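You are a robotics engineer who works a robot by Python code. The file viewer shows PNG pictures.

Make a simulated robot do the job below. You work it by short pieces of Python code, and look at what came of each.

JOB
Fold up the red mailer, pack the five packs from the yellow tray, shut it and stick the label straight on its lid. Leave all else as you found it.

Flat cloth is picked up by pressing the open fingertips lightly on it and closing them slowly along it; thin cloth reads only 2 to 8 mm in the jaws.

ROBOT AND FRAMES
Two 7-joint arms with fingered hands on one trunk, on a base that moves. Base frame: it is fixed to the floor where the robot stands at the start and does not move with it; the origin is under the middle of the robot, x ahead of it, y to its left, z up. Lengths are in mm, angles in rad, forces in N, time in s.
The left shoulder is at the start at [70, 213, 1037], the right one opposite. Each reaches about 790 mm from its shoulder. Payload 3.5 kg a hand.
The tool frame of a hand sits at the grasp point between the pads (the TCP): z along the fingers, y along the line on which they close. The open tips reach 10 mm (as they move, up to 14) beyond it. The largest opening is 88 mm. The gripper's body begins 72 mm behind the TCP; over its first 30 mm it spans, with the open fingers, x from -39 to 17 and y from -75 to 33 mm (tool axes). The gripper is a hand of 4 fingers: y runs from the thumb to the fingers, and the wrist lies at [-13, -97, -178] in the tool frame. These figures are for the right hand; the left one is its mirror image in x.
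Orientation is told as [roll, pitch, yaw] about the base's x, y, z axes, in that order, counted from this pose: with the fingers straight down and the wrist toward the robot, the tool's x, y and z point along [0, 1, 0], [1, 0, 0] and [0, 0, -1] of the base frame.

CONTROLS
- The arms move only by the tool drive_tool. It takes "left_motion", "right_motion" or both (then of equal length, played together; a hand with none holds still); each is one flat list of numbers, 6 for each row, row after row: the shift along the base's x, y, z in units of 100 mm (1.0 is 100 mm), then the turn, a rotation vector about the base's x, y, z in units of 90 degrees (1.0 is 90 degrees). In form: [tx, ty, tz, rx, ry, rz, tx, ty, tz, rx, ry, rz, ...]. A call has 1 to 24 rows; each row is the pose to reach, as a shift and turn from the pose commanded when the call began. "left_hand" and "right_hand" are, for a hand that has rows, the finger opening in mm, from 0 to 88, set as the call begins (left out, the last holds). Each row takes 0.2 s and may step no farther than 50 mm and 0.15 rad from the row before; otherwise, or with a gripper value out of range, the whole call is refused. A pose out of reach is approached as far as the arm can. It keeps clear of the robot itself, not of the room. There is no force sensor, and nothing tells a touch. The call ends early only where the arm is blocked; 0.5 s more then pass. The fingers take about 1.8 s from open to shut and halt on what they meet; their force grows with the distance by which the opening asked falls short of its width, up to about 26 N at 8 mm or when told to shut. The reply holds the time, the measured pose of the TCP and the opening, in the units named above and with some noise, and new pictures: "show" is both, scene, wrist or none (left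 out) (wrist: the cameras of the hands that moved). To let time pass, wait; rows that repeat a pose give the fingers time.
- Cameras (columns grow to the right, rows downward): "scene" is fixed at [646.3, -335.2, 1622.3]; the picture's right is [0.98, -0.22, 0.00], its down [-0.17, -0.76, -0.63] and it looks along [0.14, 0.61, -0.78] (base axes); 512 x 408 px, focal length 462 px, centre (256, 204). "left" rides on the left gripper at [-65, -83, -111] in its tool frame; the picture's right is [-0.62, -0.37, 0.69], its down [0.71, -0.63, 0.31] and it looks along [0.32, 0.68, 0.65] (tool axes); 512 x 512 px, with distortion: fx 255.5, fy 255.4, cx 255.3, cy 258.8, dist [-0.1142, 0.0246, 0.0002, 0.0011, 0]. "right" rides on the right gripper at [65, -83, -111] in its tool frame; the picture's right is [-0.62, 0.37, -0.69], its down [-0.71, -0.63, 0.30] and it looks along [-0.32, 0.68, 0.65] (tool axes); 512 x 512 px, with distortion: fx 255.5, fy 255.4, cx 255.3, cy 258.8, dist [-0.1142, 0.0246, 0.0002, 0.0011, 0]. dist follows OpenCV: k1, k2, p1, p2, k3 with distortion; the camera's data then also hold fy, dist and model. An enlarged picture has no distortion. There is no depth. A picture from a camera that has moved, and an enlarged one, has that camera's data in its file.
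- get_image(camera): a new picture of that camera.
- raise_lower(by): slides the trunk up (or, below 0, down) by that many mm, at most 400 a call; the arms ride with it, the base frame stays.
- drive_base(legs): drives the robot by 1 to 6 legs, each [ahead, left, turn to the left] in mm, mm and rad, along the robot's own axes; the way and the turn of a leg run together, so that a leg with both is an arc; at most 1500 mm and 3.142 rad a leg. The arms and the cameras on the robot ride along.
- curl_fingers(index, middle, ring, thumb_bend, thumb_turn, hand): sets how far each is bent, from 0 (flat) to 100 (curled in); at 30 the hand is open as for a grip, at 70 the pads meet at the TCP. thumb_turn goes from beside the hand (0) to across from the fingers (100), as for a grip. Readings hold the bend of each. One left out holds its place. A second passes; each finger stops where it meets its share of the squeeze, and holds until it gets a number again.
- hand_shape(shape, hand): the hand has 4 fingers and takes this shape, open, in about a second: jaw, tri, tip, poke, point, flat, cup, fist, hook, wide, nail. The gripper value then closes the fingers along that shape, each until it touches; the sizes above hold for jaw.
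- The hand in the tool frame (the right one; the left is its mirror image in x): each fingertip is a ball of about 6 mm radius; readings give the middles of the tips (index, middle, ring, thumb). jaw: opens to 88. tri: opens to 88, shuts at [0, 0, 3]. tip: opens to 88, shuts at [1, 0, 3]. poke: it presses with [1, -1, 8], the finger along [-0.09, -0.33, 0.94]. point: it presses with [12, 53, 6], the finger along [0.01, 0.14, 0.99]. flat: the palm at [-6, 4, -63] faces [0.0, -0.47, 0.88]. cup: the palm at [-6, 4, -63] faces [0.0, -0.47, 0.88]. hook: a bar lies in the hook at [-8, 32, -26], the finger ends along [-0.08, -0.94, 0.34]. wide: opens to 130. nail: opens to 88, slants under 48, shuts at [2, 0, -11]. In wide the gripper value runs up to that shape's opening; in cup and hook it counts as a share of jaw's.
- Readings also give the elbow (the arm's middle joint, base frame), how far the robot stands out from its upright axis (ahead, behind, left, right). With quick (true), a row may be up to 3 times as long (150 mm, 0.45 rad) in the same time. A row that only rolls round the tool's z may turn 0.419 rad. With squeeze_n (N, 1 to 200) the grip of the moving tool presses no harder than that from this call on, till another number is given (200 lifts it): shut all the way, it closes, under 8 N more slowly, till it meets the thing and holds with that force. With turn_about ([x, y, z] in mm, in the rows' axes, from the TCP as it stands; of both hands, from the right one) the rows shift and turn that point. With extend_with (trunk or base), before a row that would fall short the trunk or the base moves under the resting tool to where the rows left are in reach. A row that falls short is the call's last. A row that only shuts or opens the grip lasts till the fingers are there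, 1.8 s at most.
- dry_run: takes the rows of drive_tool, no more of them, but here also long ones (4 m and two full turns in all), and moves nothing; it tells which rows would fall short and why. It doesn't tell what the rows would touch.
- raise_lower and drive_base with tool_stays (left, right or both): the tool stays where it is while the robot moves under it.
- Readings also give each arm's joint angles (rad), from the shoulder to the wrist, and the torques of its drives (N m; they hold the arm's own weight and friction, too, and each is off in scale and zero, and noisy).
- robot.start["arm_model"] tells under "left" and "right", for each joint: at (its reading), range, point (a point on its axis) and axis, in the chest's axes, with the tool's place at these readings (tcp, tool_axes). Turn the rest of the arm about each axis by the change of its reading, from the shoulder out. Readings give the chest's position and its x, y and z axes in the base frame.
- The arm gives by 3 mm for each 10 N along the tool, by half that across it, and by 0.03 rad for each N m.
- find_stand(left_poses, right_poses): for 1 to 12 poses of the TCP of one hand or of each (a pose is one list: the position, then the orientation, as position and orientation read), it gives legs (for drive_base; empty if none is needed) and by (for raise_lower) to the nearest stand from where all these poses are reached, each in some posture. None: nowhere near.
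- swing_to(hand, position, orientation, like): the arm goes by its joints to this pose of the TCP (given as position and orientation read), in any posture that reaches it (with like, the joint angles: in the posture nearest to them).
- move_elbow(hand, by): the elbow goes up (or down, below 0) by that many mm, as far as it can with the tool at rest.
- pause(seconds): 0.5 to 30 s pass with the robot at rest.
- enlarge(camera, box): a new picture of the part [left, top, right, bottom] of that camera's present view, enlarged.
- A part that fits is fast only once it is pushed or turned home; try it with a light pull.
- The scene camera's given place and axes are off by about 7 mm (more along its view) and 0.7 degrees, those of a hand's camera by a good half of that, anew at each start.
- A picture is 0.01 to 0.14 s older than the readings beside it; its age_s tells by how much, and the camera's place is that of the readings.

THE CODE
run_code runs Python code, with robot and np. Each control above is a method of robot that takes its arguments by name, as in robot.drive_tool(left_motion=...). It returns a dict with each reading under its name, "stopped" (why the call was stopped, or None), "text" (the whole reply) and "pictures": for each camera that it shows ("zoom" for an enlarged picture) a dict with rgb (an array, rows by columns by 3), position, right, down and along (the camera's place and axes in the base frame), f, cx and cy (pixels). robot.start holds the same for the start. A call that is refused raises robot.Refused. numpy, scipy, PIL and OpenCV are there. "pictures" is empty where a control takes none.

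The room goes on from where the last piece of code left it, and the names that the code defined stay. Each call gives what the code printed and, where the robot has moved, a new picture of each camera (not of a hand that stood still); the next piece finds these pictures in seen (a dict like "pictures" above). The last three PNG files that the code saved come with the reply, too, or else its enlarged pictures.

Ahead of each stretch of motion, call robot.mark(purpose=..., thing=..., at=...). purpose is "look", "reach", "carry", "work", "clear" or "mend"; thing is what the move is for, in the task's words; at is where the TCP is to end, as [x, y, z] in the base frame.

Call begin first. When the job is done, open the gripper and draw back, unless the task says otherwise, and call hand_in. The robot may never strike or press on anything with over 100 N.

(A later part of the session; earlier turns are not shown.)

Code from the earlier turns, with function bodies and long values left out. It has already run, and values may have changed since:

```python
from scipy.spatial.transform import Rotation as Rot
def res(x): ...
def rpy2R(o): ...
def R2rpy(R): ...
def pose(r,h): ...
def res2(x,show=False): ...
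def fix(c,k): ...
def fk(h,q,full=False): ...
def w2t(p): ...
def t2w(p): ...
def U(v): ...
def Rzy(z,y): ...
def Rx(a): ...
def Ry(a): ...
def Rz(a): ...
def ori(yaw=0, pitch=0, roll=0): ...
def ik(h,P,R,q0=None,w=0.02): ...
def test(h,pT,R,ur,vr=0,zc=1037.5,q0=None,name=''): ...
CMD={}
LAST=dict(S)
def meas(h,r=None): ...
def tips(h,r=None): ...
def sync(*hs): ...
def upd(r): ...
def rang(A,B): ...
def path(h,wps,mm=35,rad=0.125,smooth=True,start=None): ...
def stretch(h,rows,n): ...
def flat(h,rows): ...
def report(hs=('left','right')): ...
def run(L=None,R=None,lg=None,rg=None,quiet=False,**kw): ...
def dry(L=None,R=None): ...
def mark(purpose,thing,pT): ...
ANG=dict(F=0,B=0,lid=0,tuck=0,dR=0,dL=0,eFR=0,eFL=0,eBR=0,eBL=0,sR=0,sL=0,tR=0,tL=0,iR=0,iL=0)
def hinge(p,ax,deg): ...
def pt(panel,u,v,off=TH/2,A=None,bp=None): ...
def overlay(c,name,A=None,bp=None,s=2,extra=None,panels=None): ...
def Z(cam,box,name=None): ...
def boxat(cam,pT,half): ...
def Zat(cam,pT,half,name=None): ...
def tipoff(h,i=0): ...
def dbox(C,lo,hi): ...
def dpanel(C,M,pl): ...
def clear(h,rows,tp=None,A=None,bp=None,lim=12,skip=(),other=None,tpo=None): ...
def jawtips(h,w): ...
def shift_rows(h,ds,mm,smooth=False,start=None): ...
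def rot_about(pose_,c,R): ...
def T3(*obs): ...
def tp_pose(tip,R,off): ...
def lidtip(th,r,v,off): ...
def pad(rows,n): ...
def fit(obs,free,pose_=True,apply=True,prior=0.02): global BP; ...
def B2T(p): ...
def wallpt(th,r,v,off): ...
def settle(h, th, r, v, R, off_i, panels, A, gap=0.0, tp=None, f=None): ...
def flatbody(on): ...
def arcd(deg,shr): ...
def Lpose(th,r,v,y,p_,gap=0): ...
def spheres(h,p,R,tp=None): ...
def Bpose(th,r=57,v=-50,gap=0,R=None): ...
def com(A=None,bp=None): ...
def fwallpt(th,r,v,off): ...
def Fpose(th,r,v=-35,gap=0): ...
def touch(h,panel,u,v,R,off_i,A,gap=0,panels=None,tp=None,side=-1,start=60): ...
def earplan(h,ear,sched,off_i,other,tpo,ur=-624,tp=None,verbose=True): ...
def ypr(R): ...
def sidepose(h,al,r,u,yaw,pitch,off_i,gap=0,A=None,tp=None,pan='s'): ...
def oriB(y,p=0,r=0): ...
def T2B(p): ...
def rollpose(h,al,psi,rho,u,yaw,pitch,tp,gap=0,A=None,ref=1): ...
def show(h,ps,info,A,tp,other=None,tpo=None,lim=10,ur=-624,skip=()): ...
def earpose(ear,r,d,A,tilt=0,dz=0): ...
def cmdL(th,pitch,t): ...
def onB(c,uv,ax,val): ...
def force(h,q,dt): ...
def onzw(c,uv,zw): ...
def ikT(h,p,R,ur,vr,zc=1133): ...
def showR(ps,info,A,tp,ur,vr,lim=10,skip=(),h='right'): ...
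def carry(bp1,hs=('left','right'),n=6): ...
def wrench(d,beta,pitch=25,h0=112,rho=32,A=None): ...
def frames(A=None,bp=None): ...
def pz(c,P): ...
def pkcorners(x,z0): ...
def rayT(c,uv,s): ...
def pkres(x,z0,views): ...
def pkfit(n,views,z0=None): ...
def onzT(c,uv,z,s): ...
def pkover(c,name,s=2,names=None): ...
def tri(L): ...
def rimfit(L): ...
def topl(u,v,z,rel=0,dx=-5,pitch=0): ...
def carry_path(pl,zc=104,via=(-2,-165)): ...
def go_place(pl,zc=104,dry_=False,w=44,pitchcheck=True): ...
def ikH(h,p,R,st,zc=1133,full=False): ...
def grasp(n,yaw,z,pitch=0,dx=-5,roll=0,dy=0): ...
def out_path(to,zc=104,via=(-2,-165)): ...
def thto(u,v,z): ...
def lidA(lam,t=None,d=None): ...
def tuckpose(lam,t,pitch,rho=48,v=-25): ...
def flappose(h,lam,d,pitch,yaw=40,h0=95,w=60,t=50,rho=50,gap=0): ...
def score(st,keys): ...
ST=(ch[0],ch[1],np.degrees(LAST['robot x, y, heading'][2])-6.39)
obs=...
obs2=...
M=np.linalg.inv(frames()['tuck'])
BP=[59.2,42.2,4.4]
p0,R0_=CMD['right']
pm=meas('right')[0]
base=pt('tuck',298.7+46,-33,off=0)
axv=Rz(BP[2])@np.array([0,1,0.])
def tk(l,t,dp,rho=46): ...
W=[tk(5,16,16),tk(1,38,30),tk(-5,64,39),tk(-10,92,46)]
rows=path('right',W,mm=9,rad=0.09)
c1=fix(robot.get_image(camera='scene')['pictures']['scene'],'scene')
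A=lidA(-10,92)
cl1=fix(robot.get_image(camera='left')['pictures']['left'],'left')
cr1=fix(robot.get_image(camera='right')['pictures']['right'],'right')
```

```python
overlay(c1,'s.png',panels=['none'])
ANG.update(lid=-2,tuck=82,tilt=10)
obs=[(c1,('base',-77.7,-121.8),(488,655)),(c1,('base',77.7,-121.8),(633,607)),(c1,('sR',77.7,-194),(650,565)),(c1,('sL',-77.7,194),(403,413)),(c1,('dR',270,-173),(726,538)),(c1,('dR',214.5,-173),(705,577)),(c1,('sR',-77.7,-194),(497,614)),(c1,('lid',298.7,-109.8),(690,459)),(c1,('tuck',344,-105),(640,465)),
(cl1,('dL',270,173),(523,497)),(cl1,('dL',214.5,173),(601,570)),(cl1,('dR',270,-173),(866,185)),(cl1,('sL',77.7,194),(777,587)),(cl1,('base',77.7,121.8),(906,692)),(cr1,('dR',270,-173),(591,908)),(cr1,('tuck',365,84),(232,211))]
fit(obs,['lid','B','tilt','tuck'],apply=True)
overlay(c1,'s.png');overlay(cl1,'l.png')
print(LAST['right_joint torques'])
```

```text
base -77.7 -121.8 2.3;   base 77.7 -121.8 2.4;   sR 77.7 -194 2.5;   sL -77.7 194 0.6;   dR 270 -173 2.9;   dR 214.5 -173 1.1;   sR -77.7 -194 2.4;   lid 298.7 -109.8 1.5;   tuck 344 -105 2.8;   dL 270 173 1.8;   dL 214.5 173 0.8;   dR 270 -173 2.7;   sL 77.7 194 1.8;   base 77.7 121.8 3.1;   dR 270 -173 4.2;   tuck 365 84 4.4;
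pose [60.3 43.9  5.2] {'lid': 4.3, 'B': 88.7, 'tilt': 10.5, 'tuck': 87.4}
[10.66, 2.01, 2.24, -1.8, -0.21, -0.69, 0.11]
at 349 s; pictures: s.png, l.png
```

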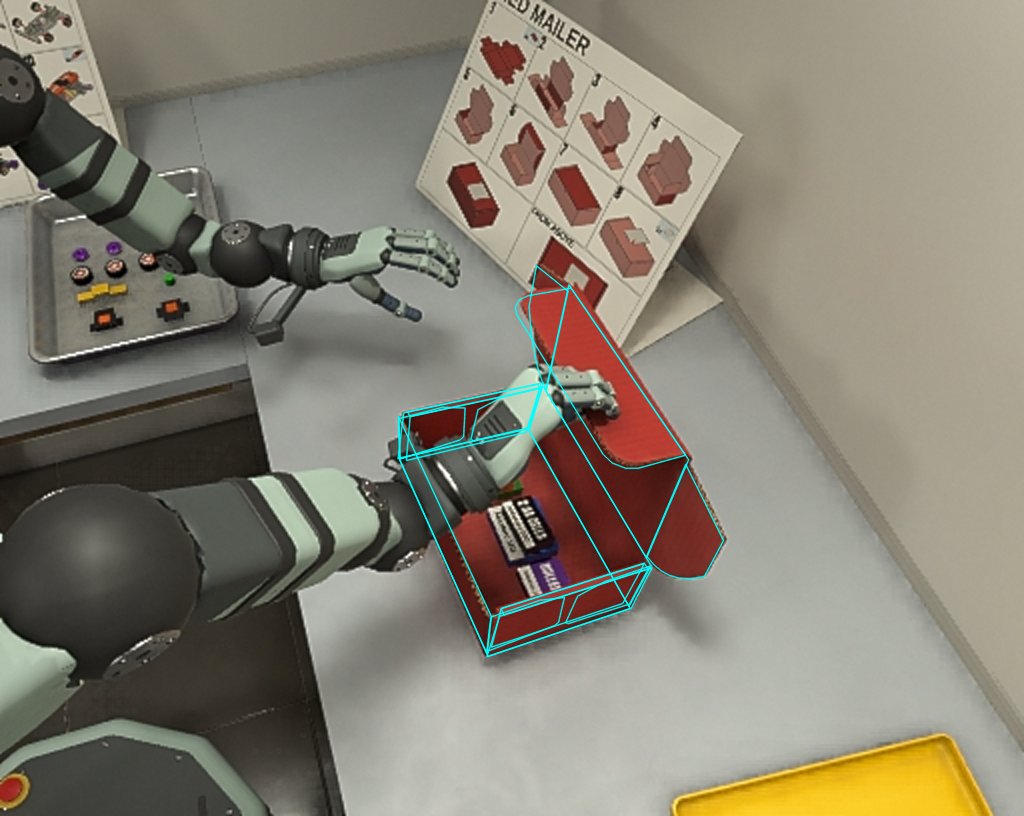

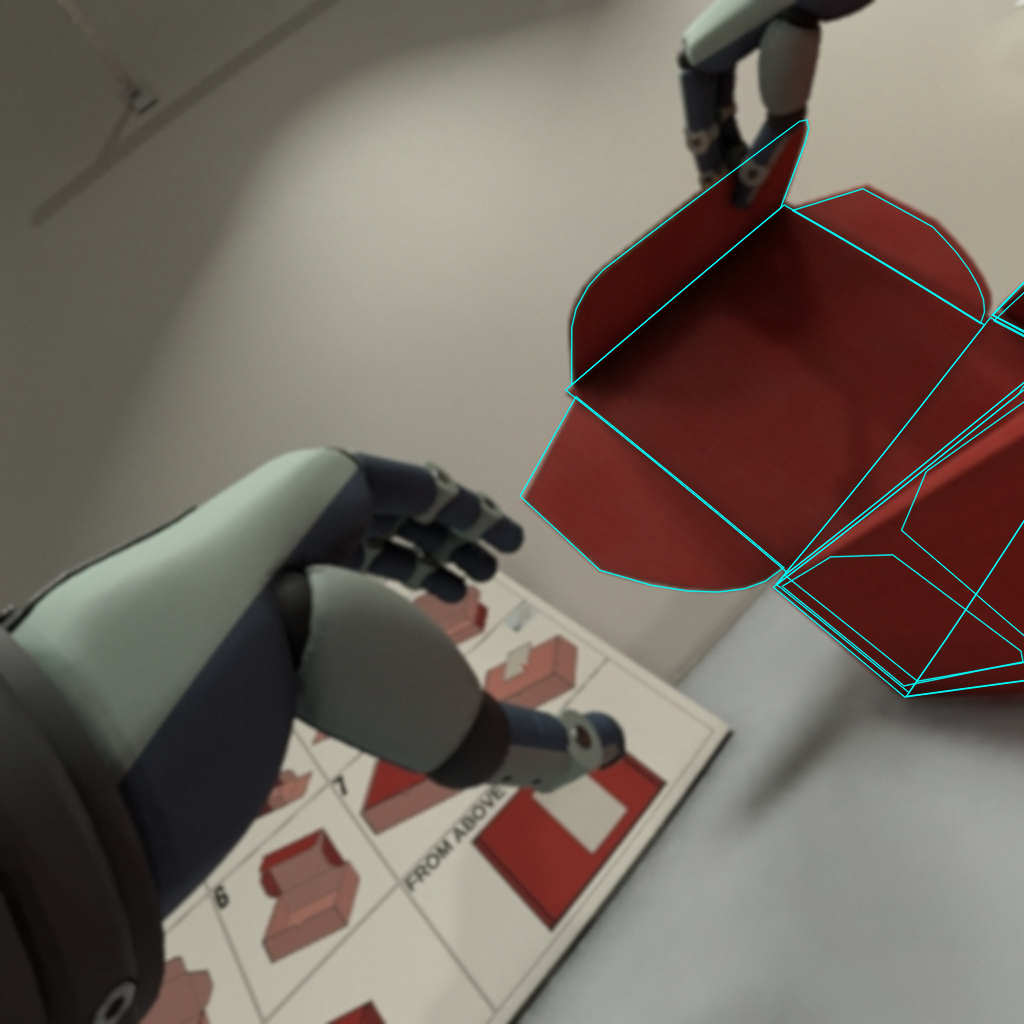

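```python
p0,R0_=CMD['right'];pm=meas('right')[0]
M=np.linalg.inv(frames()['tuck']);loc=(M@np.r_[pm,1]);print(loc.round(1))
def tk2(tl,l,t,dp,ez):
    A=dict(lidA(l,t),tilt=tl);return ((frames(A)['tuck']@loc)[:3]-[0,2.9,ez],Rot.from_rotvec(-np.radians(dp)*axv).as_matrix()@R0_)
W=[tk2(5,3,80,0,9),tk2(0,3,70,-2,7),tk2(0,1,58,-8,5)]
for w in W: print(T2B(w[0]).round(),ikH('right',*w,ST,1130))
rows=path('right',W,mm=8,rad=0.06);print(len(rows))
mark('work','red mailer: fold the tuck flap',W[-1][0])
run(R=rows)
ANG.update(tilt=0);ANG.update(lidA(1,58))
c1=fix(robot.get_image(camera='scene')['pictures']['scene'],'scene') ;overlay(c1,'s.png')
cl1=fix(robot.get_image(camera='left')['pictures']['left'],'left'); overlay(cl1,'l.png')
print(LAST['right_joint torques'])
```

```text
[344.3 -31.6  -4.2   1. ]
[ 46. -34. 228.] 0/0.25
[ 28. -34. 234.] 0/0.25
[ 39. -34. 246.] 0/0.24
8
right p [102.   15.6 249.9] err [-0.1  2.5  3.6] aerr 0.4 w 0.1 q [2.08, -0.07, 0.62, 1.61, 0.22, 1.2, -0.42]
   tips [[105.3, 20.8, 250.8], [106.8, 5.2, 252.1], [106.7, -6.8, 251.8], [100.7, 14.9, 243.9]] bend [70.0, 71.0, 72.0, 70.0, 100.0]
[14.23, 2.15, 3.19, -3.38, -0.51, 0.39, 0.11]
at 351 s; pictures: scene, right, s.png, l.png
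```

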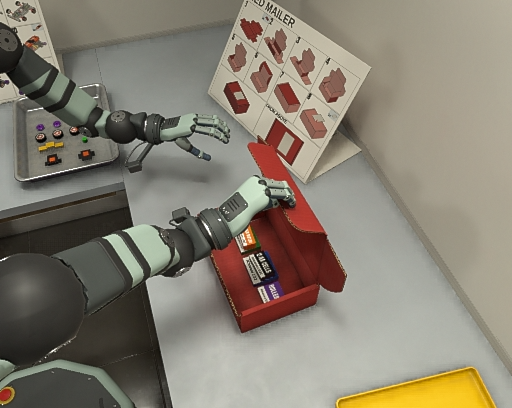

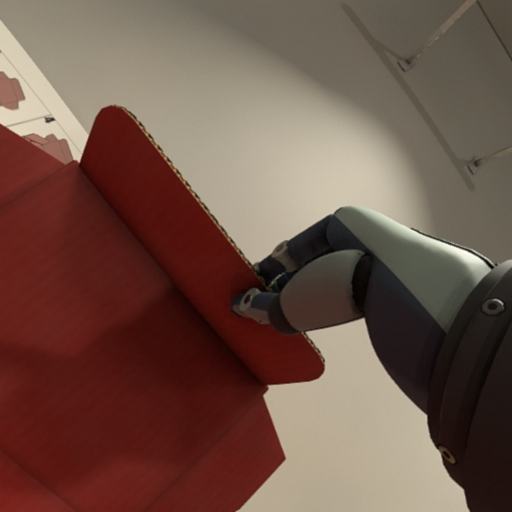

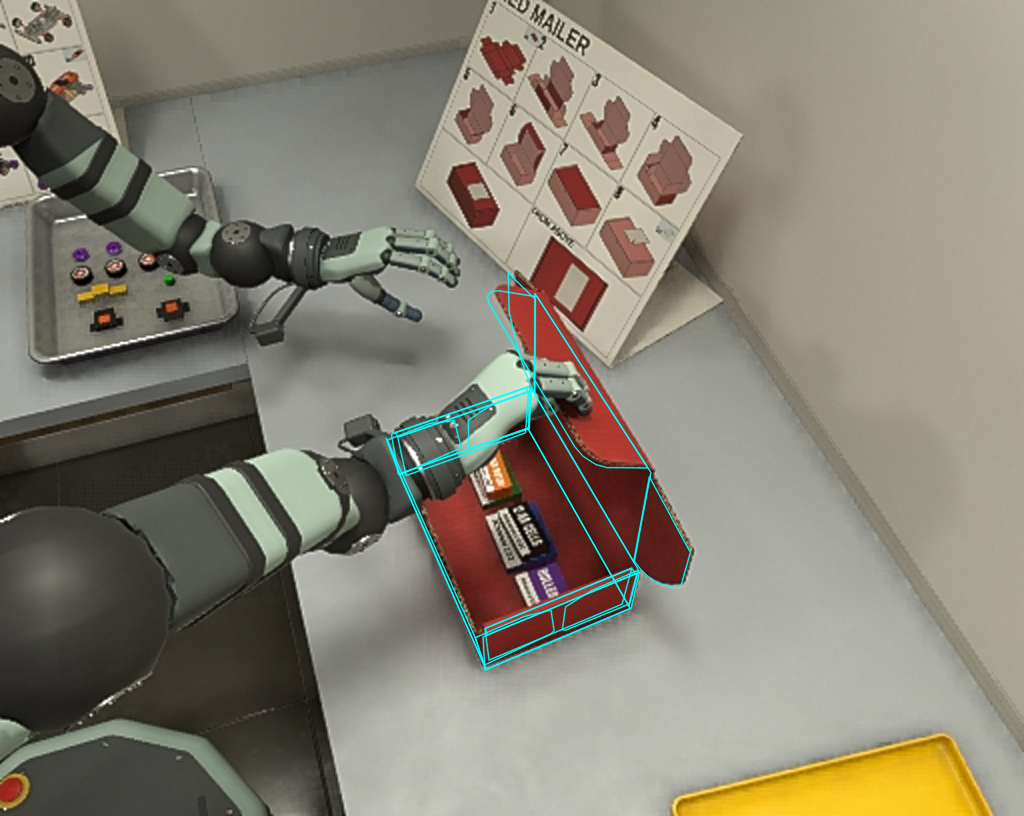

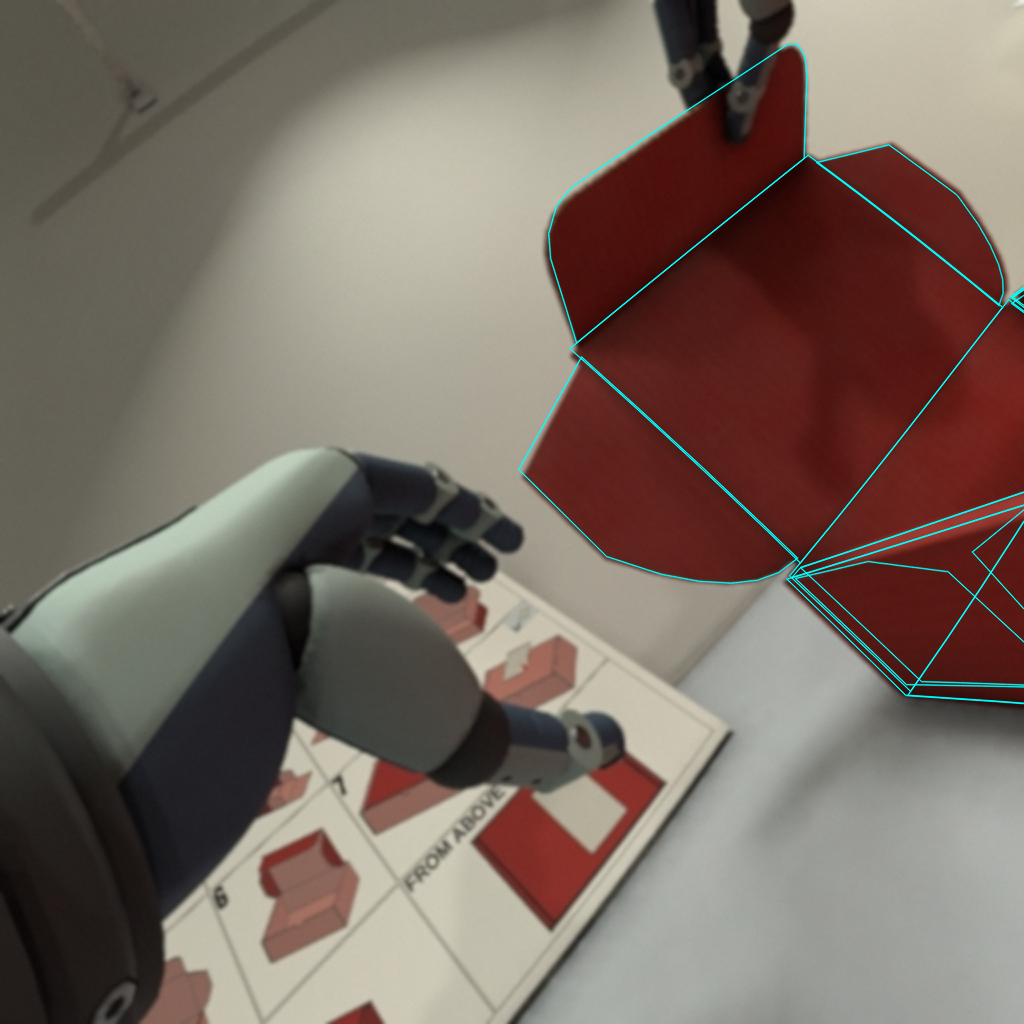

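```python
mark('clear','red mailer: tuck flap',CMD['right'][0])
run(R=[CMD['right']],rg=30,quiet=True)
p0,R0_=CMD['right']
psR,info,A,tp=flappose('right',0,0,55,rho=58);waitR=(B2T(T2B(psR[0])+[-14,-30,0]),psR[1])
W=[(p0-R0_[:,2]*38+[0,-8,0],R0_),(B2T(np.array([-10,-125,235.])),oriB(20,57)),(B2T(np.array([20,-205,175.])),oriB(36,55)),waitR]
clear('right',path('right',W,mm=8)[2:],tp=tp,lim=25,A=lidA(-2,52))
rows=path('right',W,mm=38,rad=0.12);print(len(rows),ikH('right',*waitR,ST,1130),ikH('right',*psR,ST,1130))
mark('reach','red mailer: dust flaps',waitR[0])
run(R=rows,rg=60)
ANG.update(lidA(-2,52))
c1=fix(robot.get_image(camera='scene')['pictures']['scene'],'scene') ;overlay(c1,'s.png')
cl1=fix(robot.get_image(camera='left')['pictures']['left'],'left'); overlay(cl1,'l.png')
cr1=fix(robot.get_image(camera='right')['pictures']['right'],'right'); overlay(cr1,'r.png')
```

```text
right 35 rows; near: {'tuck': (14.9, 'm1', 8), 'dR': (17.1, 'i1', 34)}
8 0/0.49 0/0.53
right p [ 153.3 -162.7  145. ] err [1.3 1.3 3.8] aerr 0.2 w 58.4 q [1.42, 0.44, 0.7, 0.7, -0.97, -0.18, -1.0]
   tips [[165.9, -143.0, 171.5], [175.6, -152.7, 171.9], [184.7, -164.1, 173.9], [140.5, -176.5, 114.6]] bend [43.0, 43.0, 43.0, 44.0, 99.0]
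at 357 s; pictures: scene, right, s.png, l.png, r.png
```

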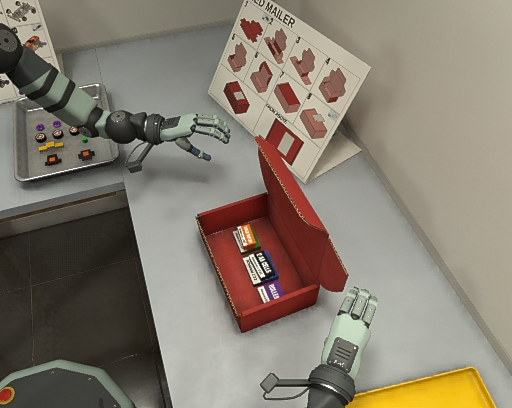

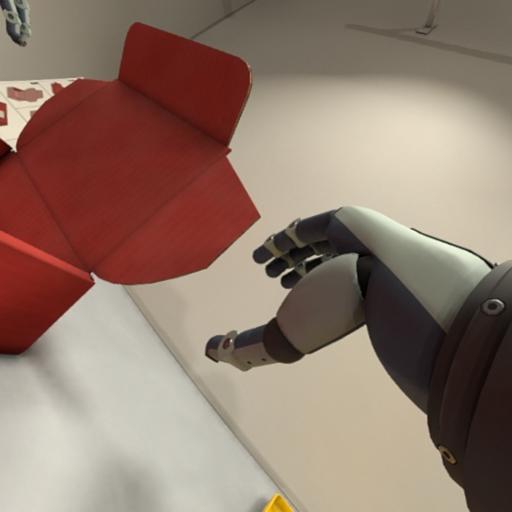

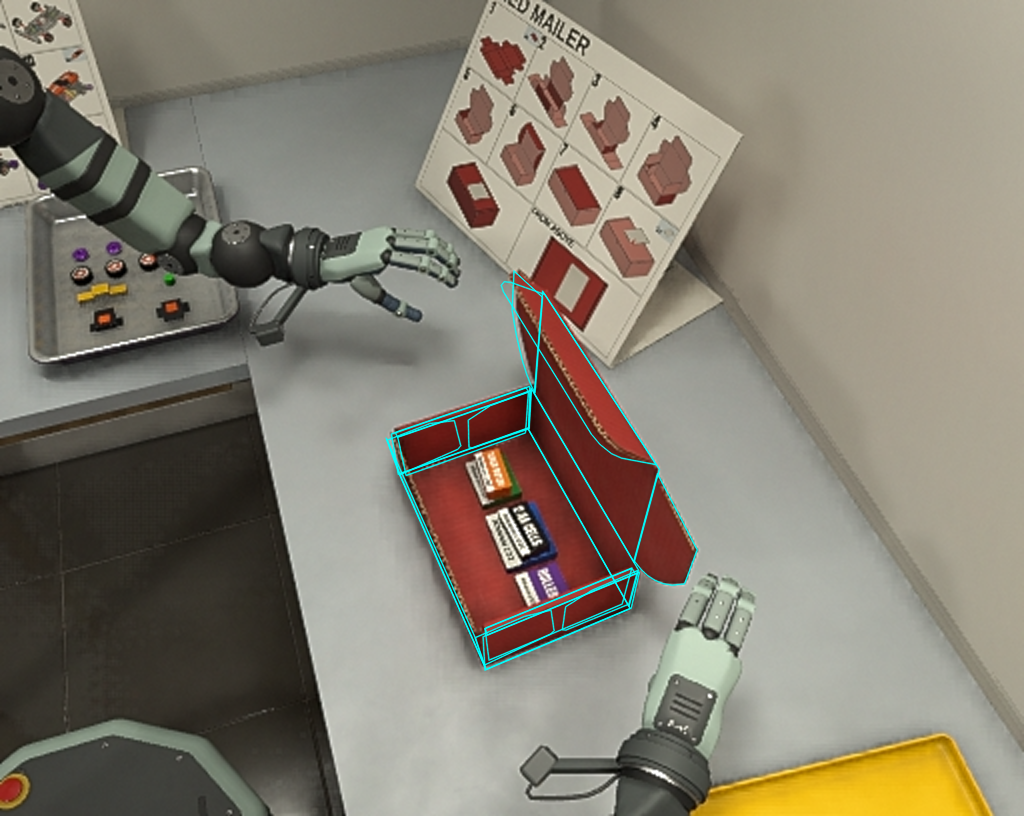

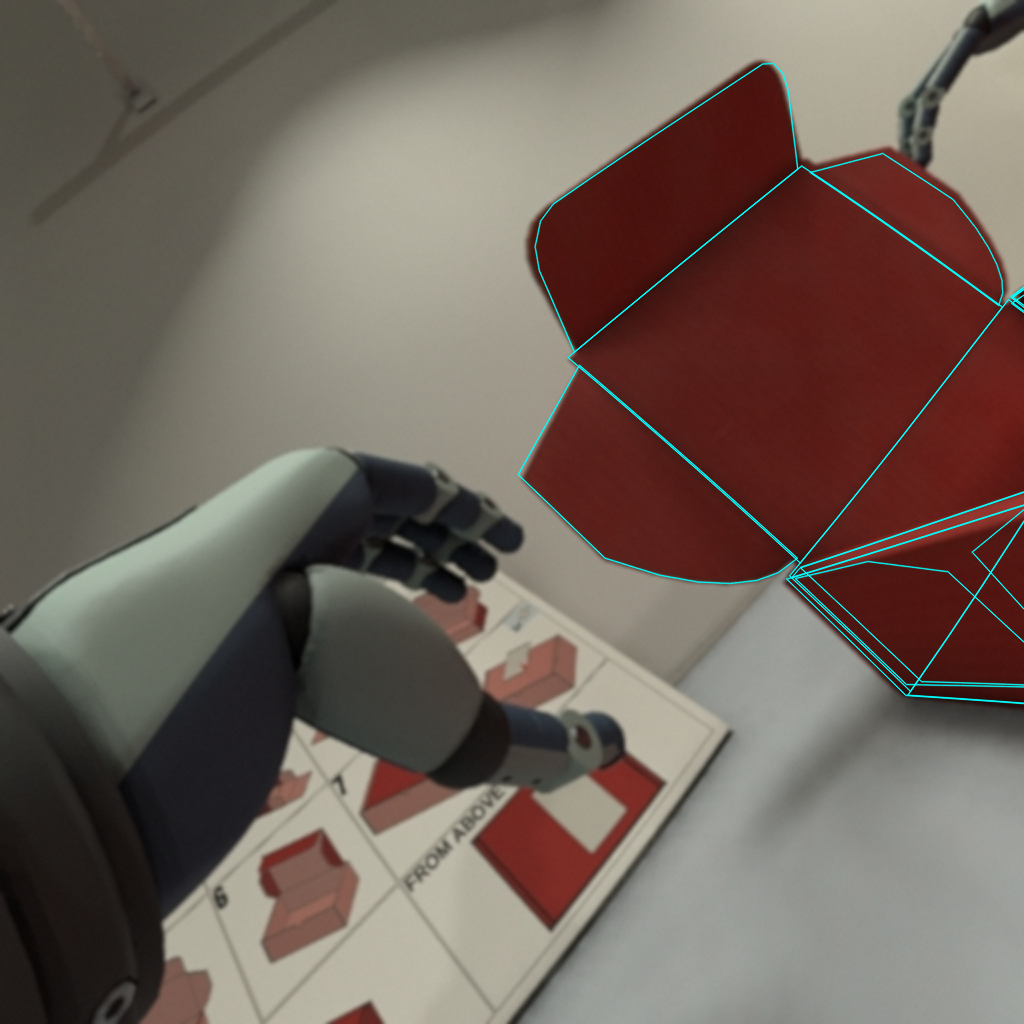

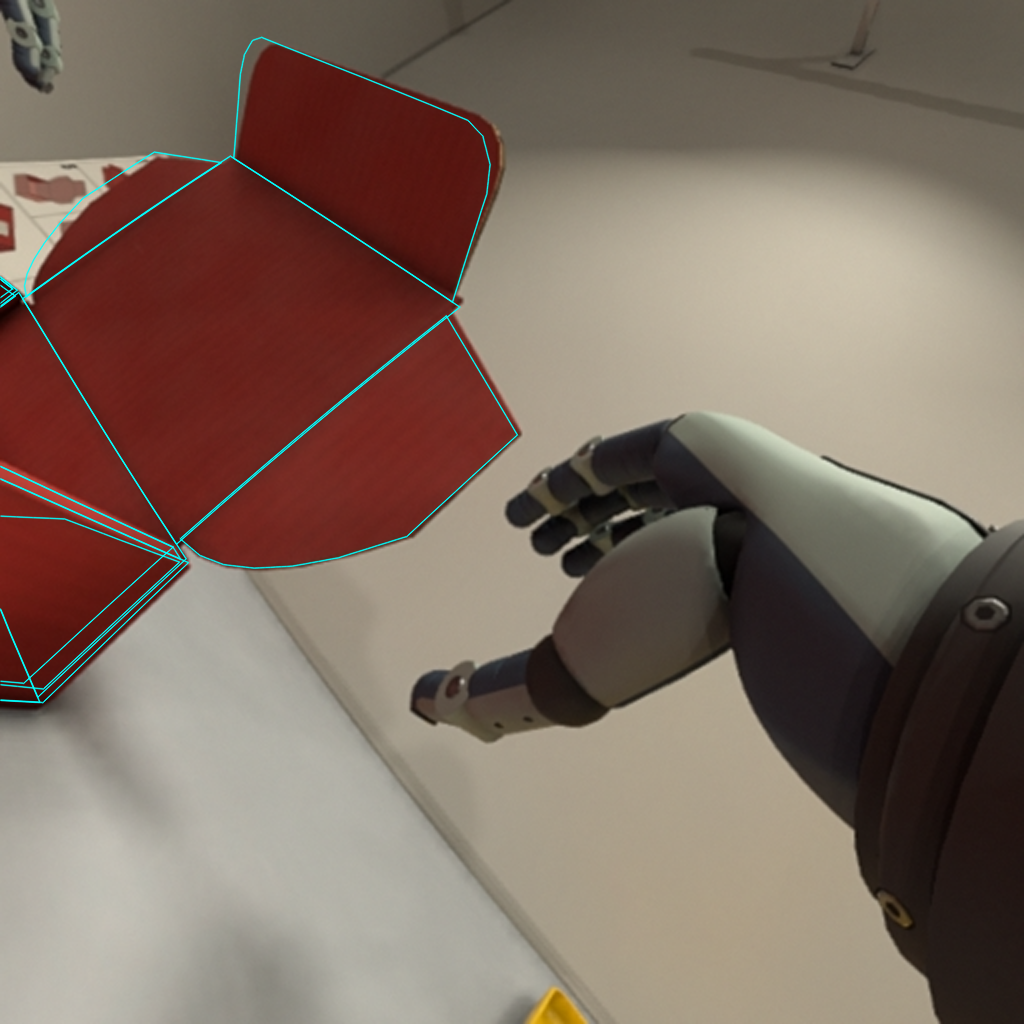

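```python
BP=[60.0,43.5,5.0];ANG.update(B=88.5);ANG.update(lidA(-1,44));ANG.update(dR=-3,dL=-1)
ERR={h:meas(h)[0]-CMD[h][0] for h in ('left','right')};print(ERR)
def fp(h,l,d,pi,rho,gap=0,h0=95,yaw=40):
    ps,info,A,tp=flappose(h,l,d,pi,rho=rho,gap=gap,t=44,h0=h0,yaw=yaw);return (ps[0]-ERR[h],ps[1])
pre={h:fp(h,-1,-2,55,59,gap=3) for h in ERR}
outL=(B2T(T2B(pre['left'][0])+[-6,22,0]),pre['left'][1]);outR=(B2T(T2B(pre['right'][0])+[-2,-12,0]),pre['right'][1])
rL=path('left',[outL,pre['left']],mm=22,rad=0.08);rR=path('right',[outR,pre['right']],mm=22)
clear('left',path('left',[outL,pre['left']],mm=5),tp=jawtips('left',60),lim=15);clear('right',path('right',[outR,pre['right']],mm=5),tp=jawtips('right',60),lim=15)
mark('reach','red mailer: dust flaps',pre['right'][0])
run(L=rL,R=rR)
zl=Zat('left',pt('dL',149.7+95,173),70,'a.png');zr=Zat('right',pt('dR',149.7+95,-173),70,'b.png');zs=Zat('scene',pt('lid',220,0),150,'c.png')
```

```text
{'left': array([-2.7,  0.3, -0.1]), 'right': array([1.3, 1.3, 3.8])}
left 21 rows; near: {'dL': (5.4, 'i0.6', 20)}
right 8 rows; near: {'dR': (2.3, 'i0.6', 7)}
left p [140.3 236.  141. ] err [-2.4 -0.3  0.2] aerr 0.3 w 58.2 q [1.5, 0.7, 0.59, 0.94, -1.01, -0.06, -1.09]
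   tips [[156.8, 218.7, 168.3], [164.6, 230.9, 168.8], [171.2, 242.4, 170.4], [124.9, 246.8, 110.3]] bend [43.0, 43.0, 43.0, 44.0, 99.0]
right p [ 171.6 -132.8  140.2] err [0.6 1.2 3.3] aerr 0.3 w 58.4 q [1.32, 0.32, 0.79, 0.47, -0.92, -0.26, -0.96]
   tips [[184.2, -113.1, 166.6], [193.9, -122.8, 167.0], [203.0, -134.2, 169.1], [158.7, -146.7, 109.8]] bend [43.0, 43.0, 43.0, 44.0, 99.0]
at 359 s; pictures: scene, right, left, a.png, b.png, c.png
```

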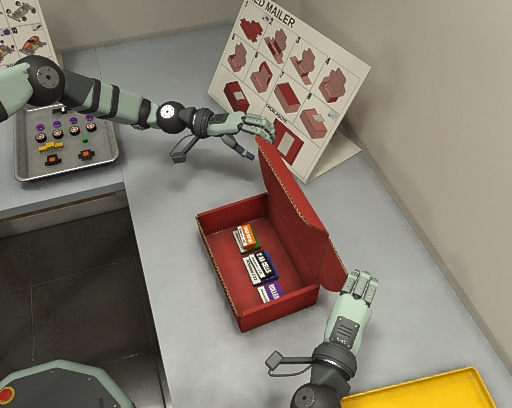

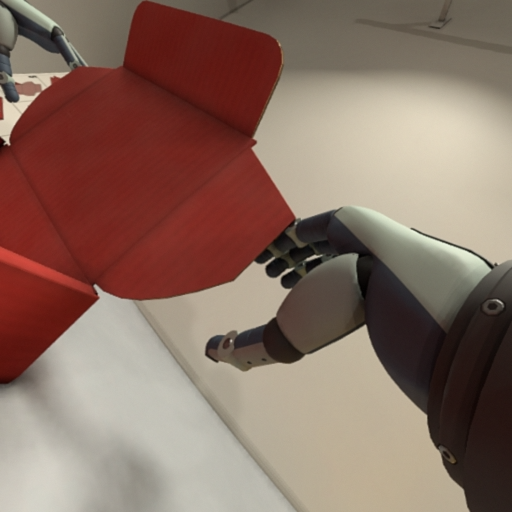

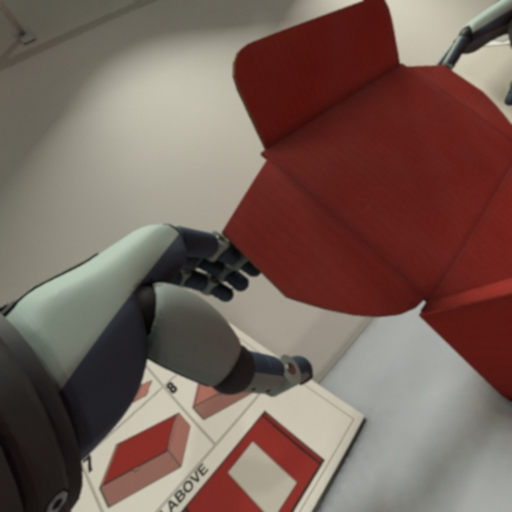

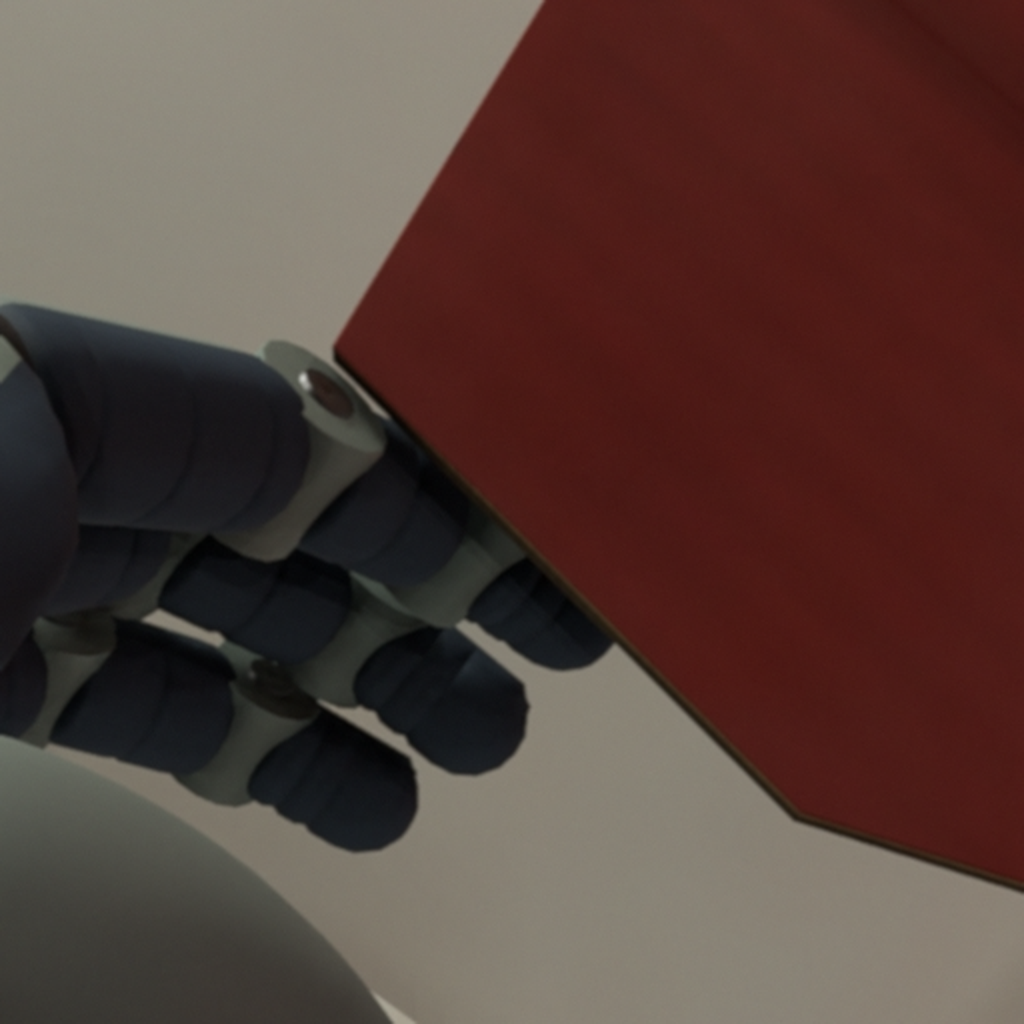

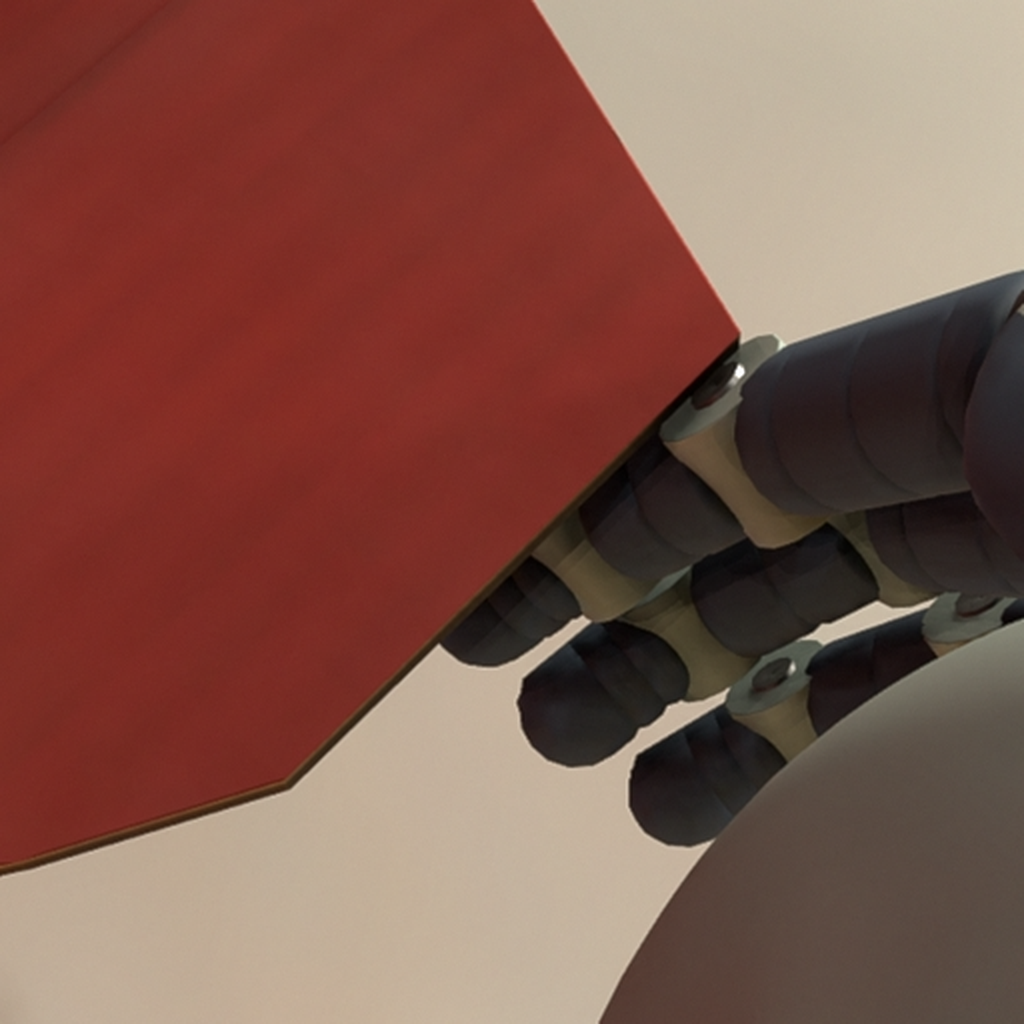

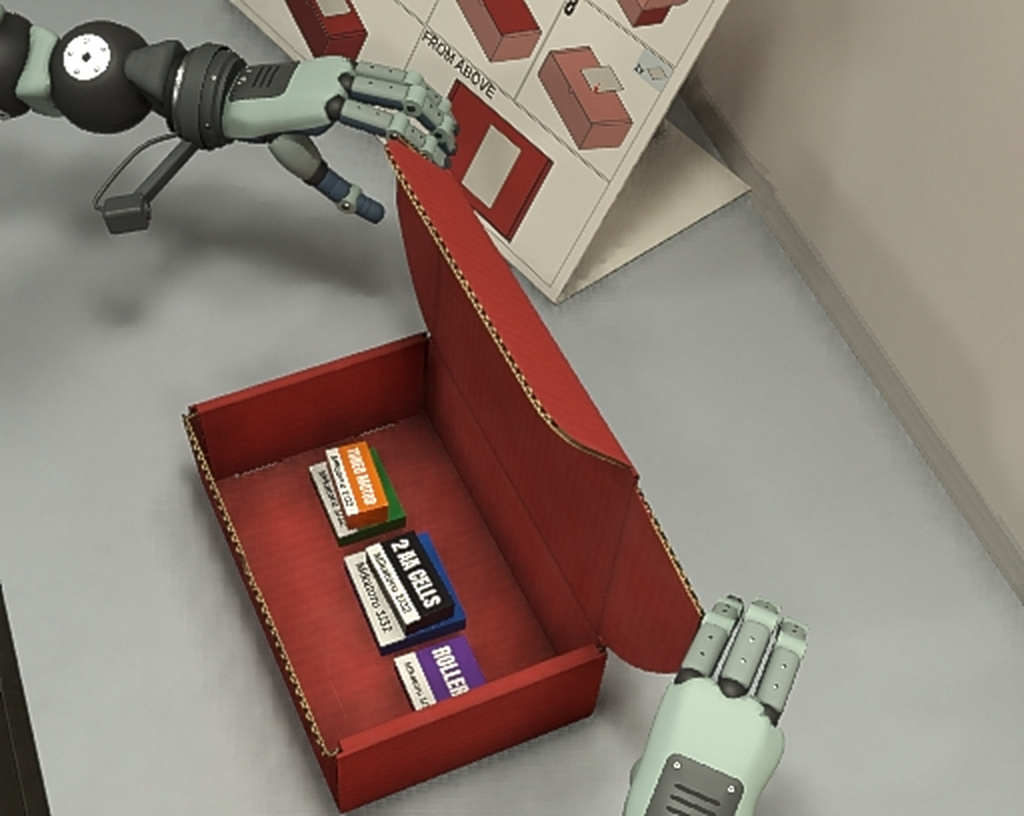

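```python
import inspect
print(ANG,BP,ERR)
print(CMD)
for X in ['scene','left','right']:
    c=fix(robot.get_image(camera=X)['pictures'][X],X)
    globals()['c_'+X]=c
    overlay(c,X+'_o.png')
```

```text
{'F': 84, 'B': 88.5, 'lid': 0.5, 'tuck': 44, 'dR': -3, 'dL': -1, 'eFR': 90, 'eFL': 89, 'eBR': 90, 'eBL': 90, 'sR': 90, 'sL': 90, 'tR': 88, 'tL': 90, 'iR': 92, 'iL': 90, 'tilt': 0, 'rl': 0} [60.0, 43.5, 5.0] {'left': array([-2.7,  0.3, -0.1]), 'right': array([1.3, 1.3, 3.8])}
{'left': (array([142.6, 236.3, 140.8]), array([[ 0.6,  0.5,  0.7],
       [ 0.8, -0.3, -0.5],
       [-0. ,  0.8, -0.6]])), 'right': (array([ 170.9, -134. ,  136.9]), array([[-0.7,  0.4,  0.6],
       [ 0.7,  0.4,  0.6],
       [ 0. ,  0.8, -0.6]]))}
at 359 s; pictures: scene_o.png, left_o.png, right_o.png
```

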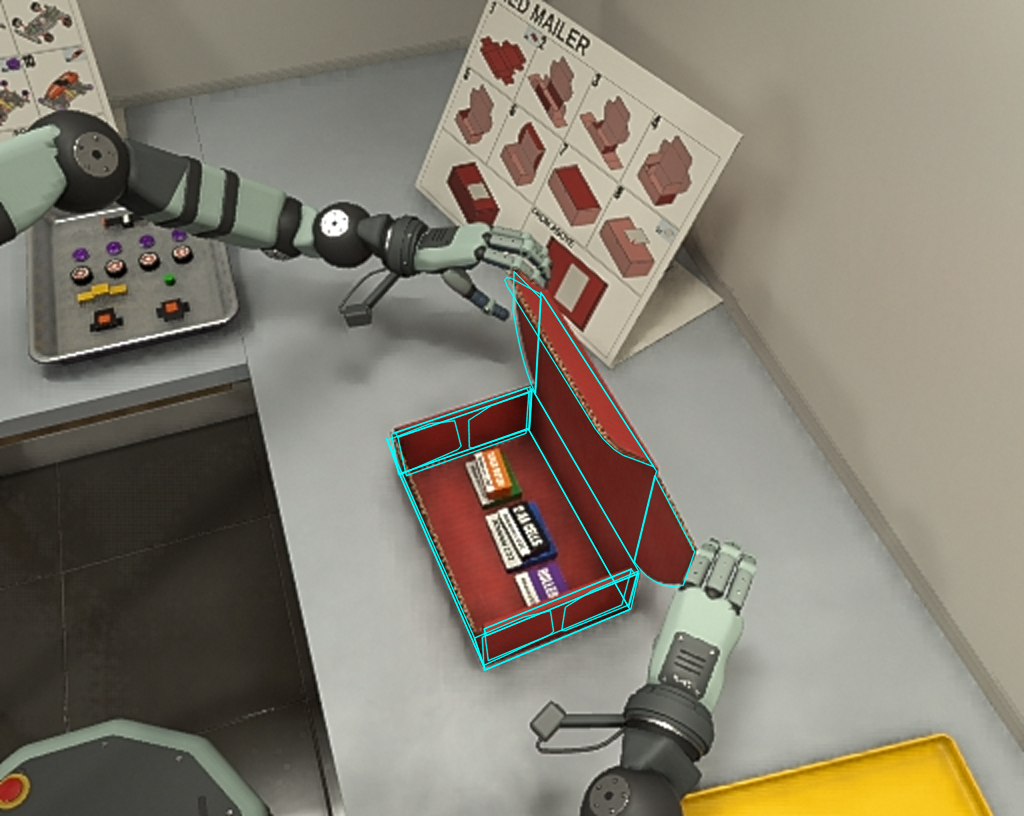

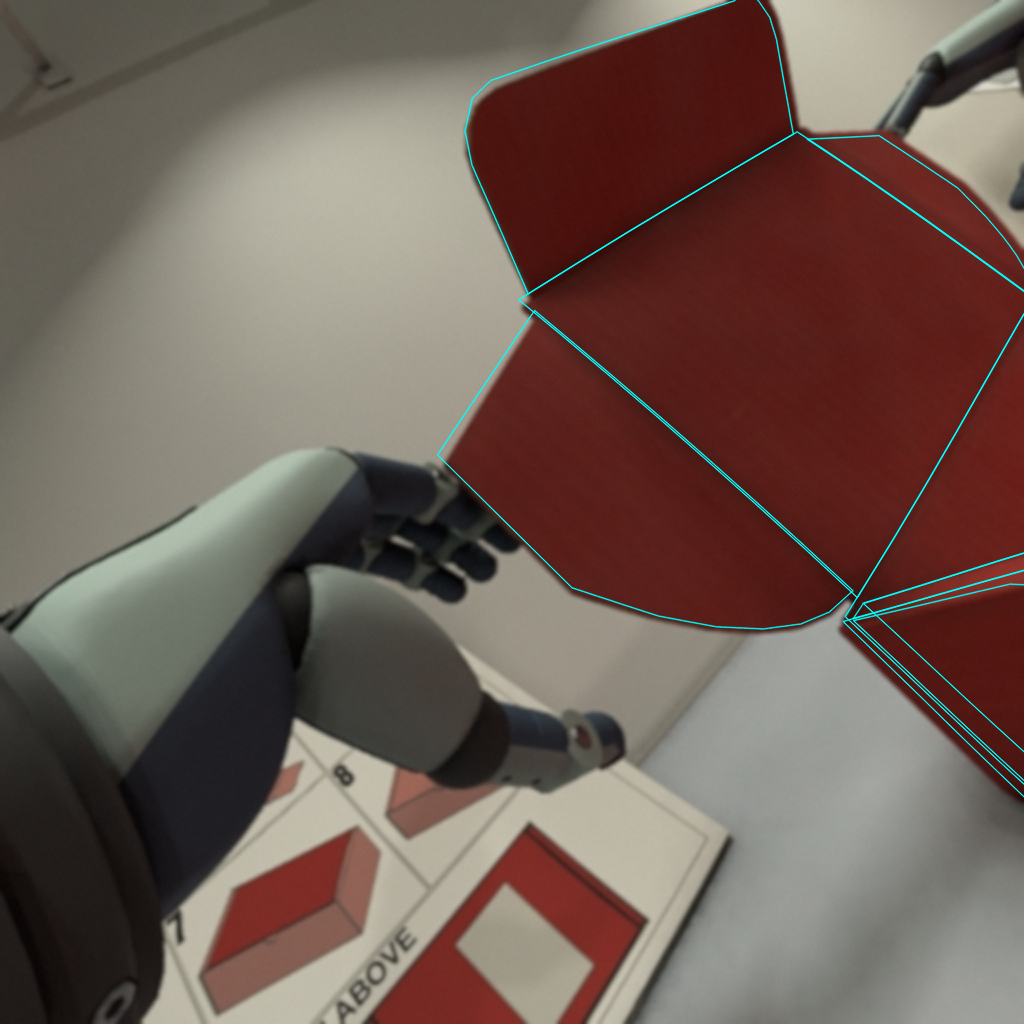

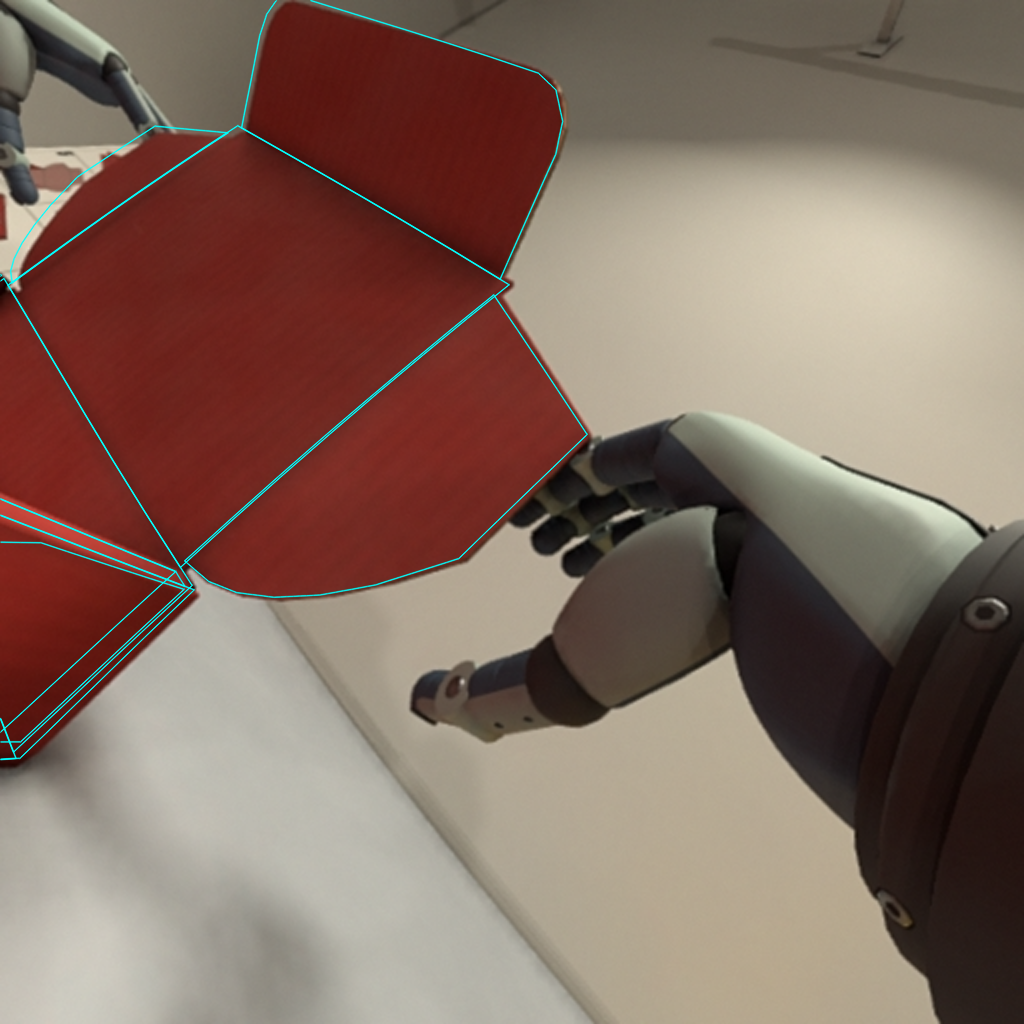

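```python
W=[(3,20,55,55),(3,45,55,52),(3,70,55,50),(3,93,55,50),(30,93,48,50),(55,93,42,50)]
for h in ('left','right'):
    print(h,'now',T2B(meas(h)[0]).round(1))
    for w in W:
        ps,info,A,tp=flappose(h,w[0],w[1],w[2],rho=w[3],t=44)
        print(w,T2B(ps[0]).round(1),info,ikH(h,*ps,ST,1130))
        clear(h,[ps],tp,A,lim=10)
```

```text
left now [ 96.7 184.8 141. ]
(3, 20, 55, 55) [ 54.6 184.2 140.8] (15.0, 'dL', 'i0.8') 0/0.37
left 1 rows; near: {'dL': (-0.1, 'i0.8', 0)}
(3, 45, 55, 52) [ 29.6 171.3 139.5] (10.0, 'dL', 'i0.8') 0/0.37
left 1 rows; near: {'dL': (-0.2, 'i0.8', 0)}
(3, 70, 55, 50) [ 14.7 151.1 138.8] (7.0, 'dL', 'i1') 0/0.37
left 1 rows; near: {'dL': (-0.1, 'i1', 0)}
(3, 93, 55, 50) [  9.  131.8 138.5] (7.0, 'dL', 'i1') 0/0.37
left 1 rows; near: {'dL': (-0.1, 'i1', 0)}
(30, 93, 48, 50) [-29.3 133.9 106.3] (7.0, 'dL', 'i1') 0/0.40
left 1 rows; near: {'dL': (-0.1, 'i1', 0)}
(55, 93, 42, 50) [-46.8 135.5  65.3] (7.0, 'dL', 'i1') 0/0.42
left 1 rows; near: {'dL': (-0.1, 'i1', 0), 'eFL': (10.0, 'i1', 0), 'sL': (5.9, 'm1', 0), 'tL': (5.9, 'm1', 0), 'iL': (6.1, 'i1', 0)}
right now [  95.8 -185.4  140.2]
(3, 20, 55, 55) [  54.6 -184.2  140.8] (15.0, 'dR', 'i0.8') 0/0.44
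right 1 rows; near: {'dR': (-0.1, 'i0.8', 0)}
(3, 45, 55, 52) [  29.6 -171.3  139.5] (10.0, 'dR', 'i0.8') 0/0.44
right 1 rows; near: {'dR': (-0.2, 'i0.8', 0)}
(3, 70, 55, 50) [  14.7 -151.1  138.8] (7.0, 'dR', 'i1') 0/0.42
right 1 rows; near: {'dR': (-0.1, 'i1', 0)}
(3, 93, 55, 50) [   9.  -131.8  138.5] (7.0, 'dR', 'i1') 0/0.44
right 1 rows; near: {'dR': (-0.1, 'i1', 0)}
(30, 93, 48, 50) [ -29.3 -133.9  106.3] (7.0, 'dR', 'i1') 0/0.47
right 1 rows; near: {'dR': (-0.1, 'i1', 0)}
(55, 93, 42, 50) [ -46.8 -135.5   65.3] (7.0, 'dR', 'i1') 0/0.48
right 1 rows; near: {'dR': (-0.1, 'i1', 0), 'eFR': (9.7, 'i1', 0), 'sR': (5.9, 'm1', 0), 'tR': (5.9, 'i1', 0), 'iR': (5.9, 'i1', 0)}
at 359 s; pictures: none, as the robot has not moved
```

```python
W=[(2,20,55,55),(2,45,55,52)]
P={h:path(h,[fp(h,*w) for w in W],mm=16) for h in ('left','right')}
mark('work','dust flaps of the red mailer',P['right'][-1][0])
run(L=P['left'],R=P['right'])
def look(A=None,cams=('scene','left','right'),**kw):
    for X in cams:
        c=fix(robot.get_image(camera=X)['pictures'][X],X)
        globals()['c_'+X]=c
        overlay(c,X+'_o.png',A,**kw)
look(lidA(2,44,45))
```

```text
left p [ 77.9 217.7 140.3] err [-1.   1.1  0.1] aerr 0.3 w 58.2 q [1.68, 0.83, 0.45, 1.4, -1.05, 0.06, -1.35]
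   tips [[93.8, 200.6, 167.5], [102.4, 212.6, 168.0], [108.9, 224.1, 169.6], [62.5, 228.4, 109.6]] bend [44.0, 43.0, 43.0, 44.0, 99.0]
right p [ 104.8 -121.9  140.9] err [0.  3.7 4.5] aerr 0.2 w 59.2 q [1.58, 0.51, 0.57, 1.19, -0.98, 0.04, -1.24]
   tips [[117.7, -101.2, 168.7], [127.1, -112.0, 167.7], [136.2, -123.5, 169.8], [90.9, -136.3, 110.0]] bend [43.0, 43.0, 43.0, 44.0, 99.0]
at 361 s; pictures: scene, right, left, scene_o.png, left_o.png, right_o.png
```

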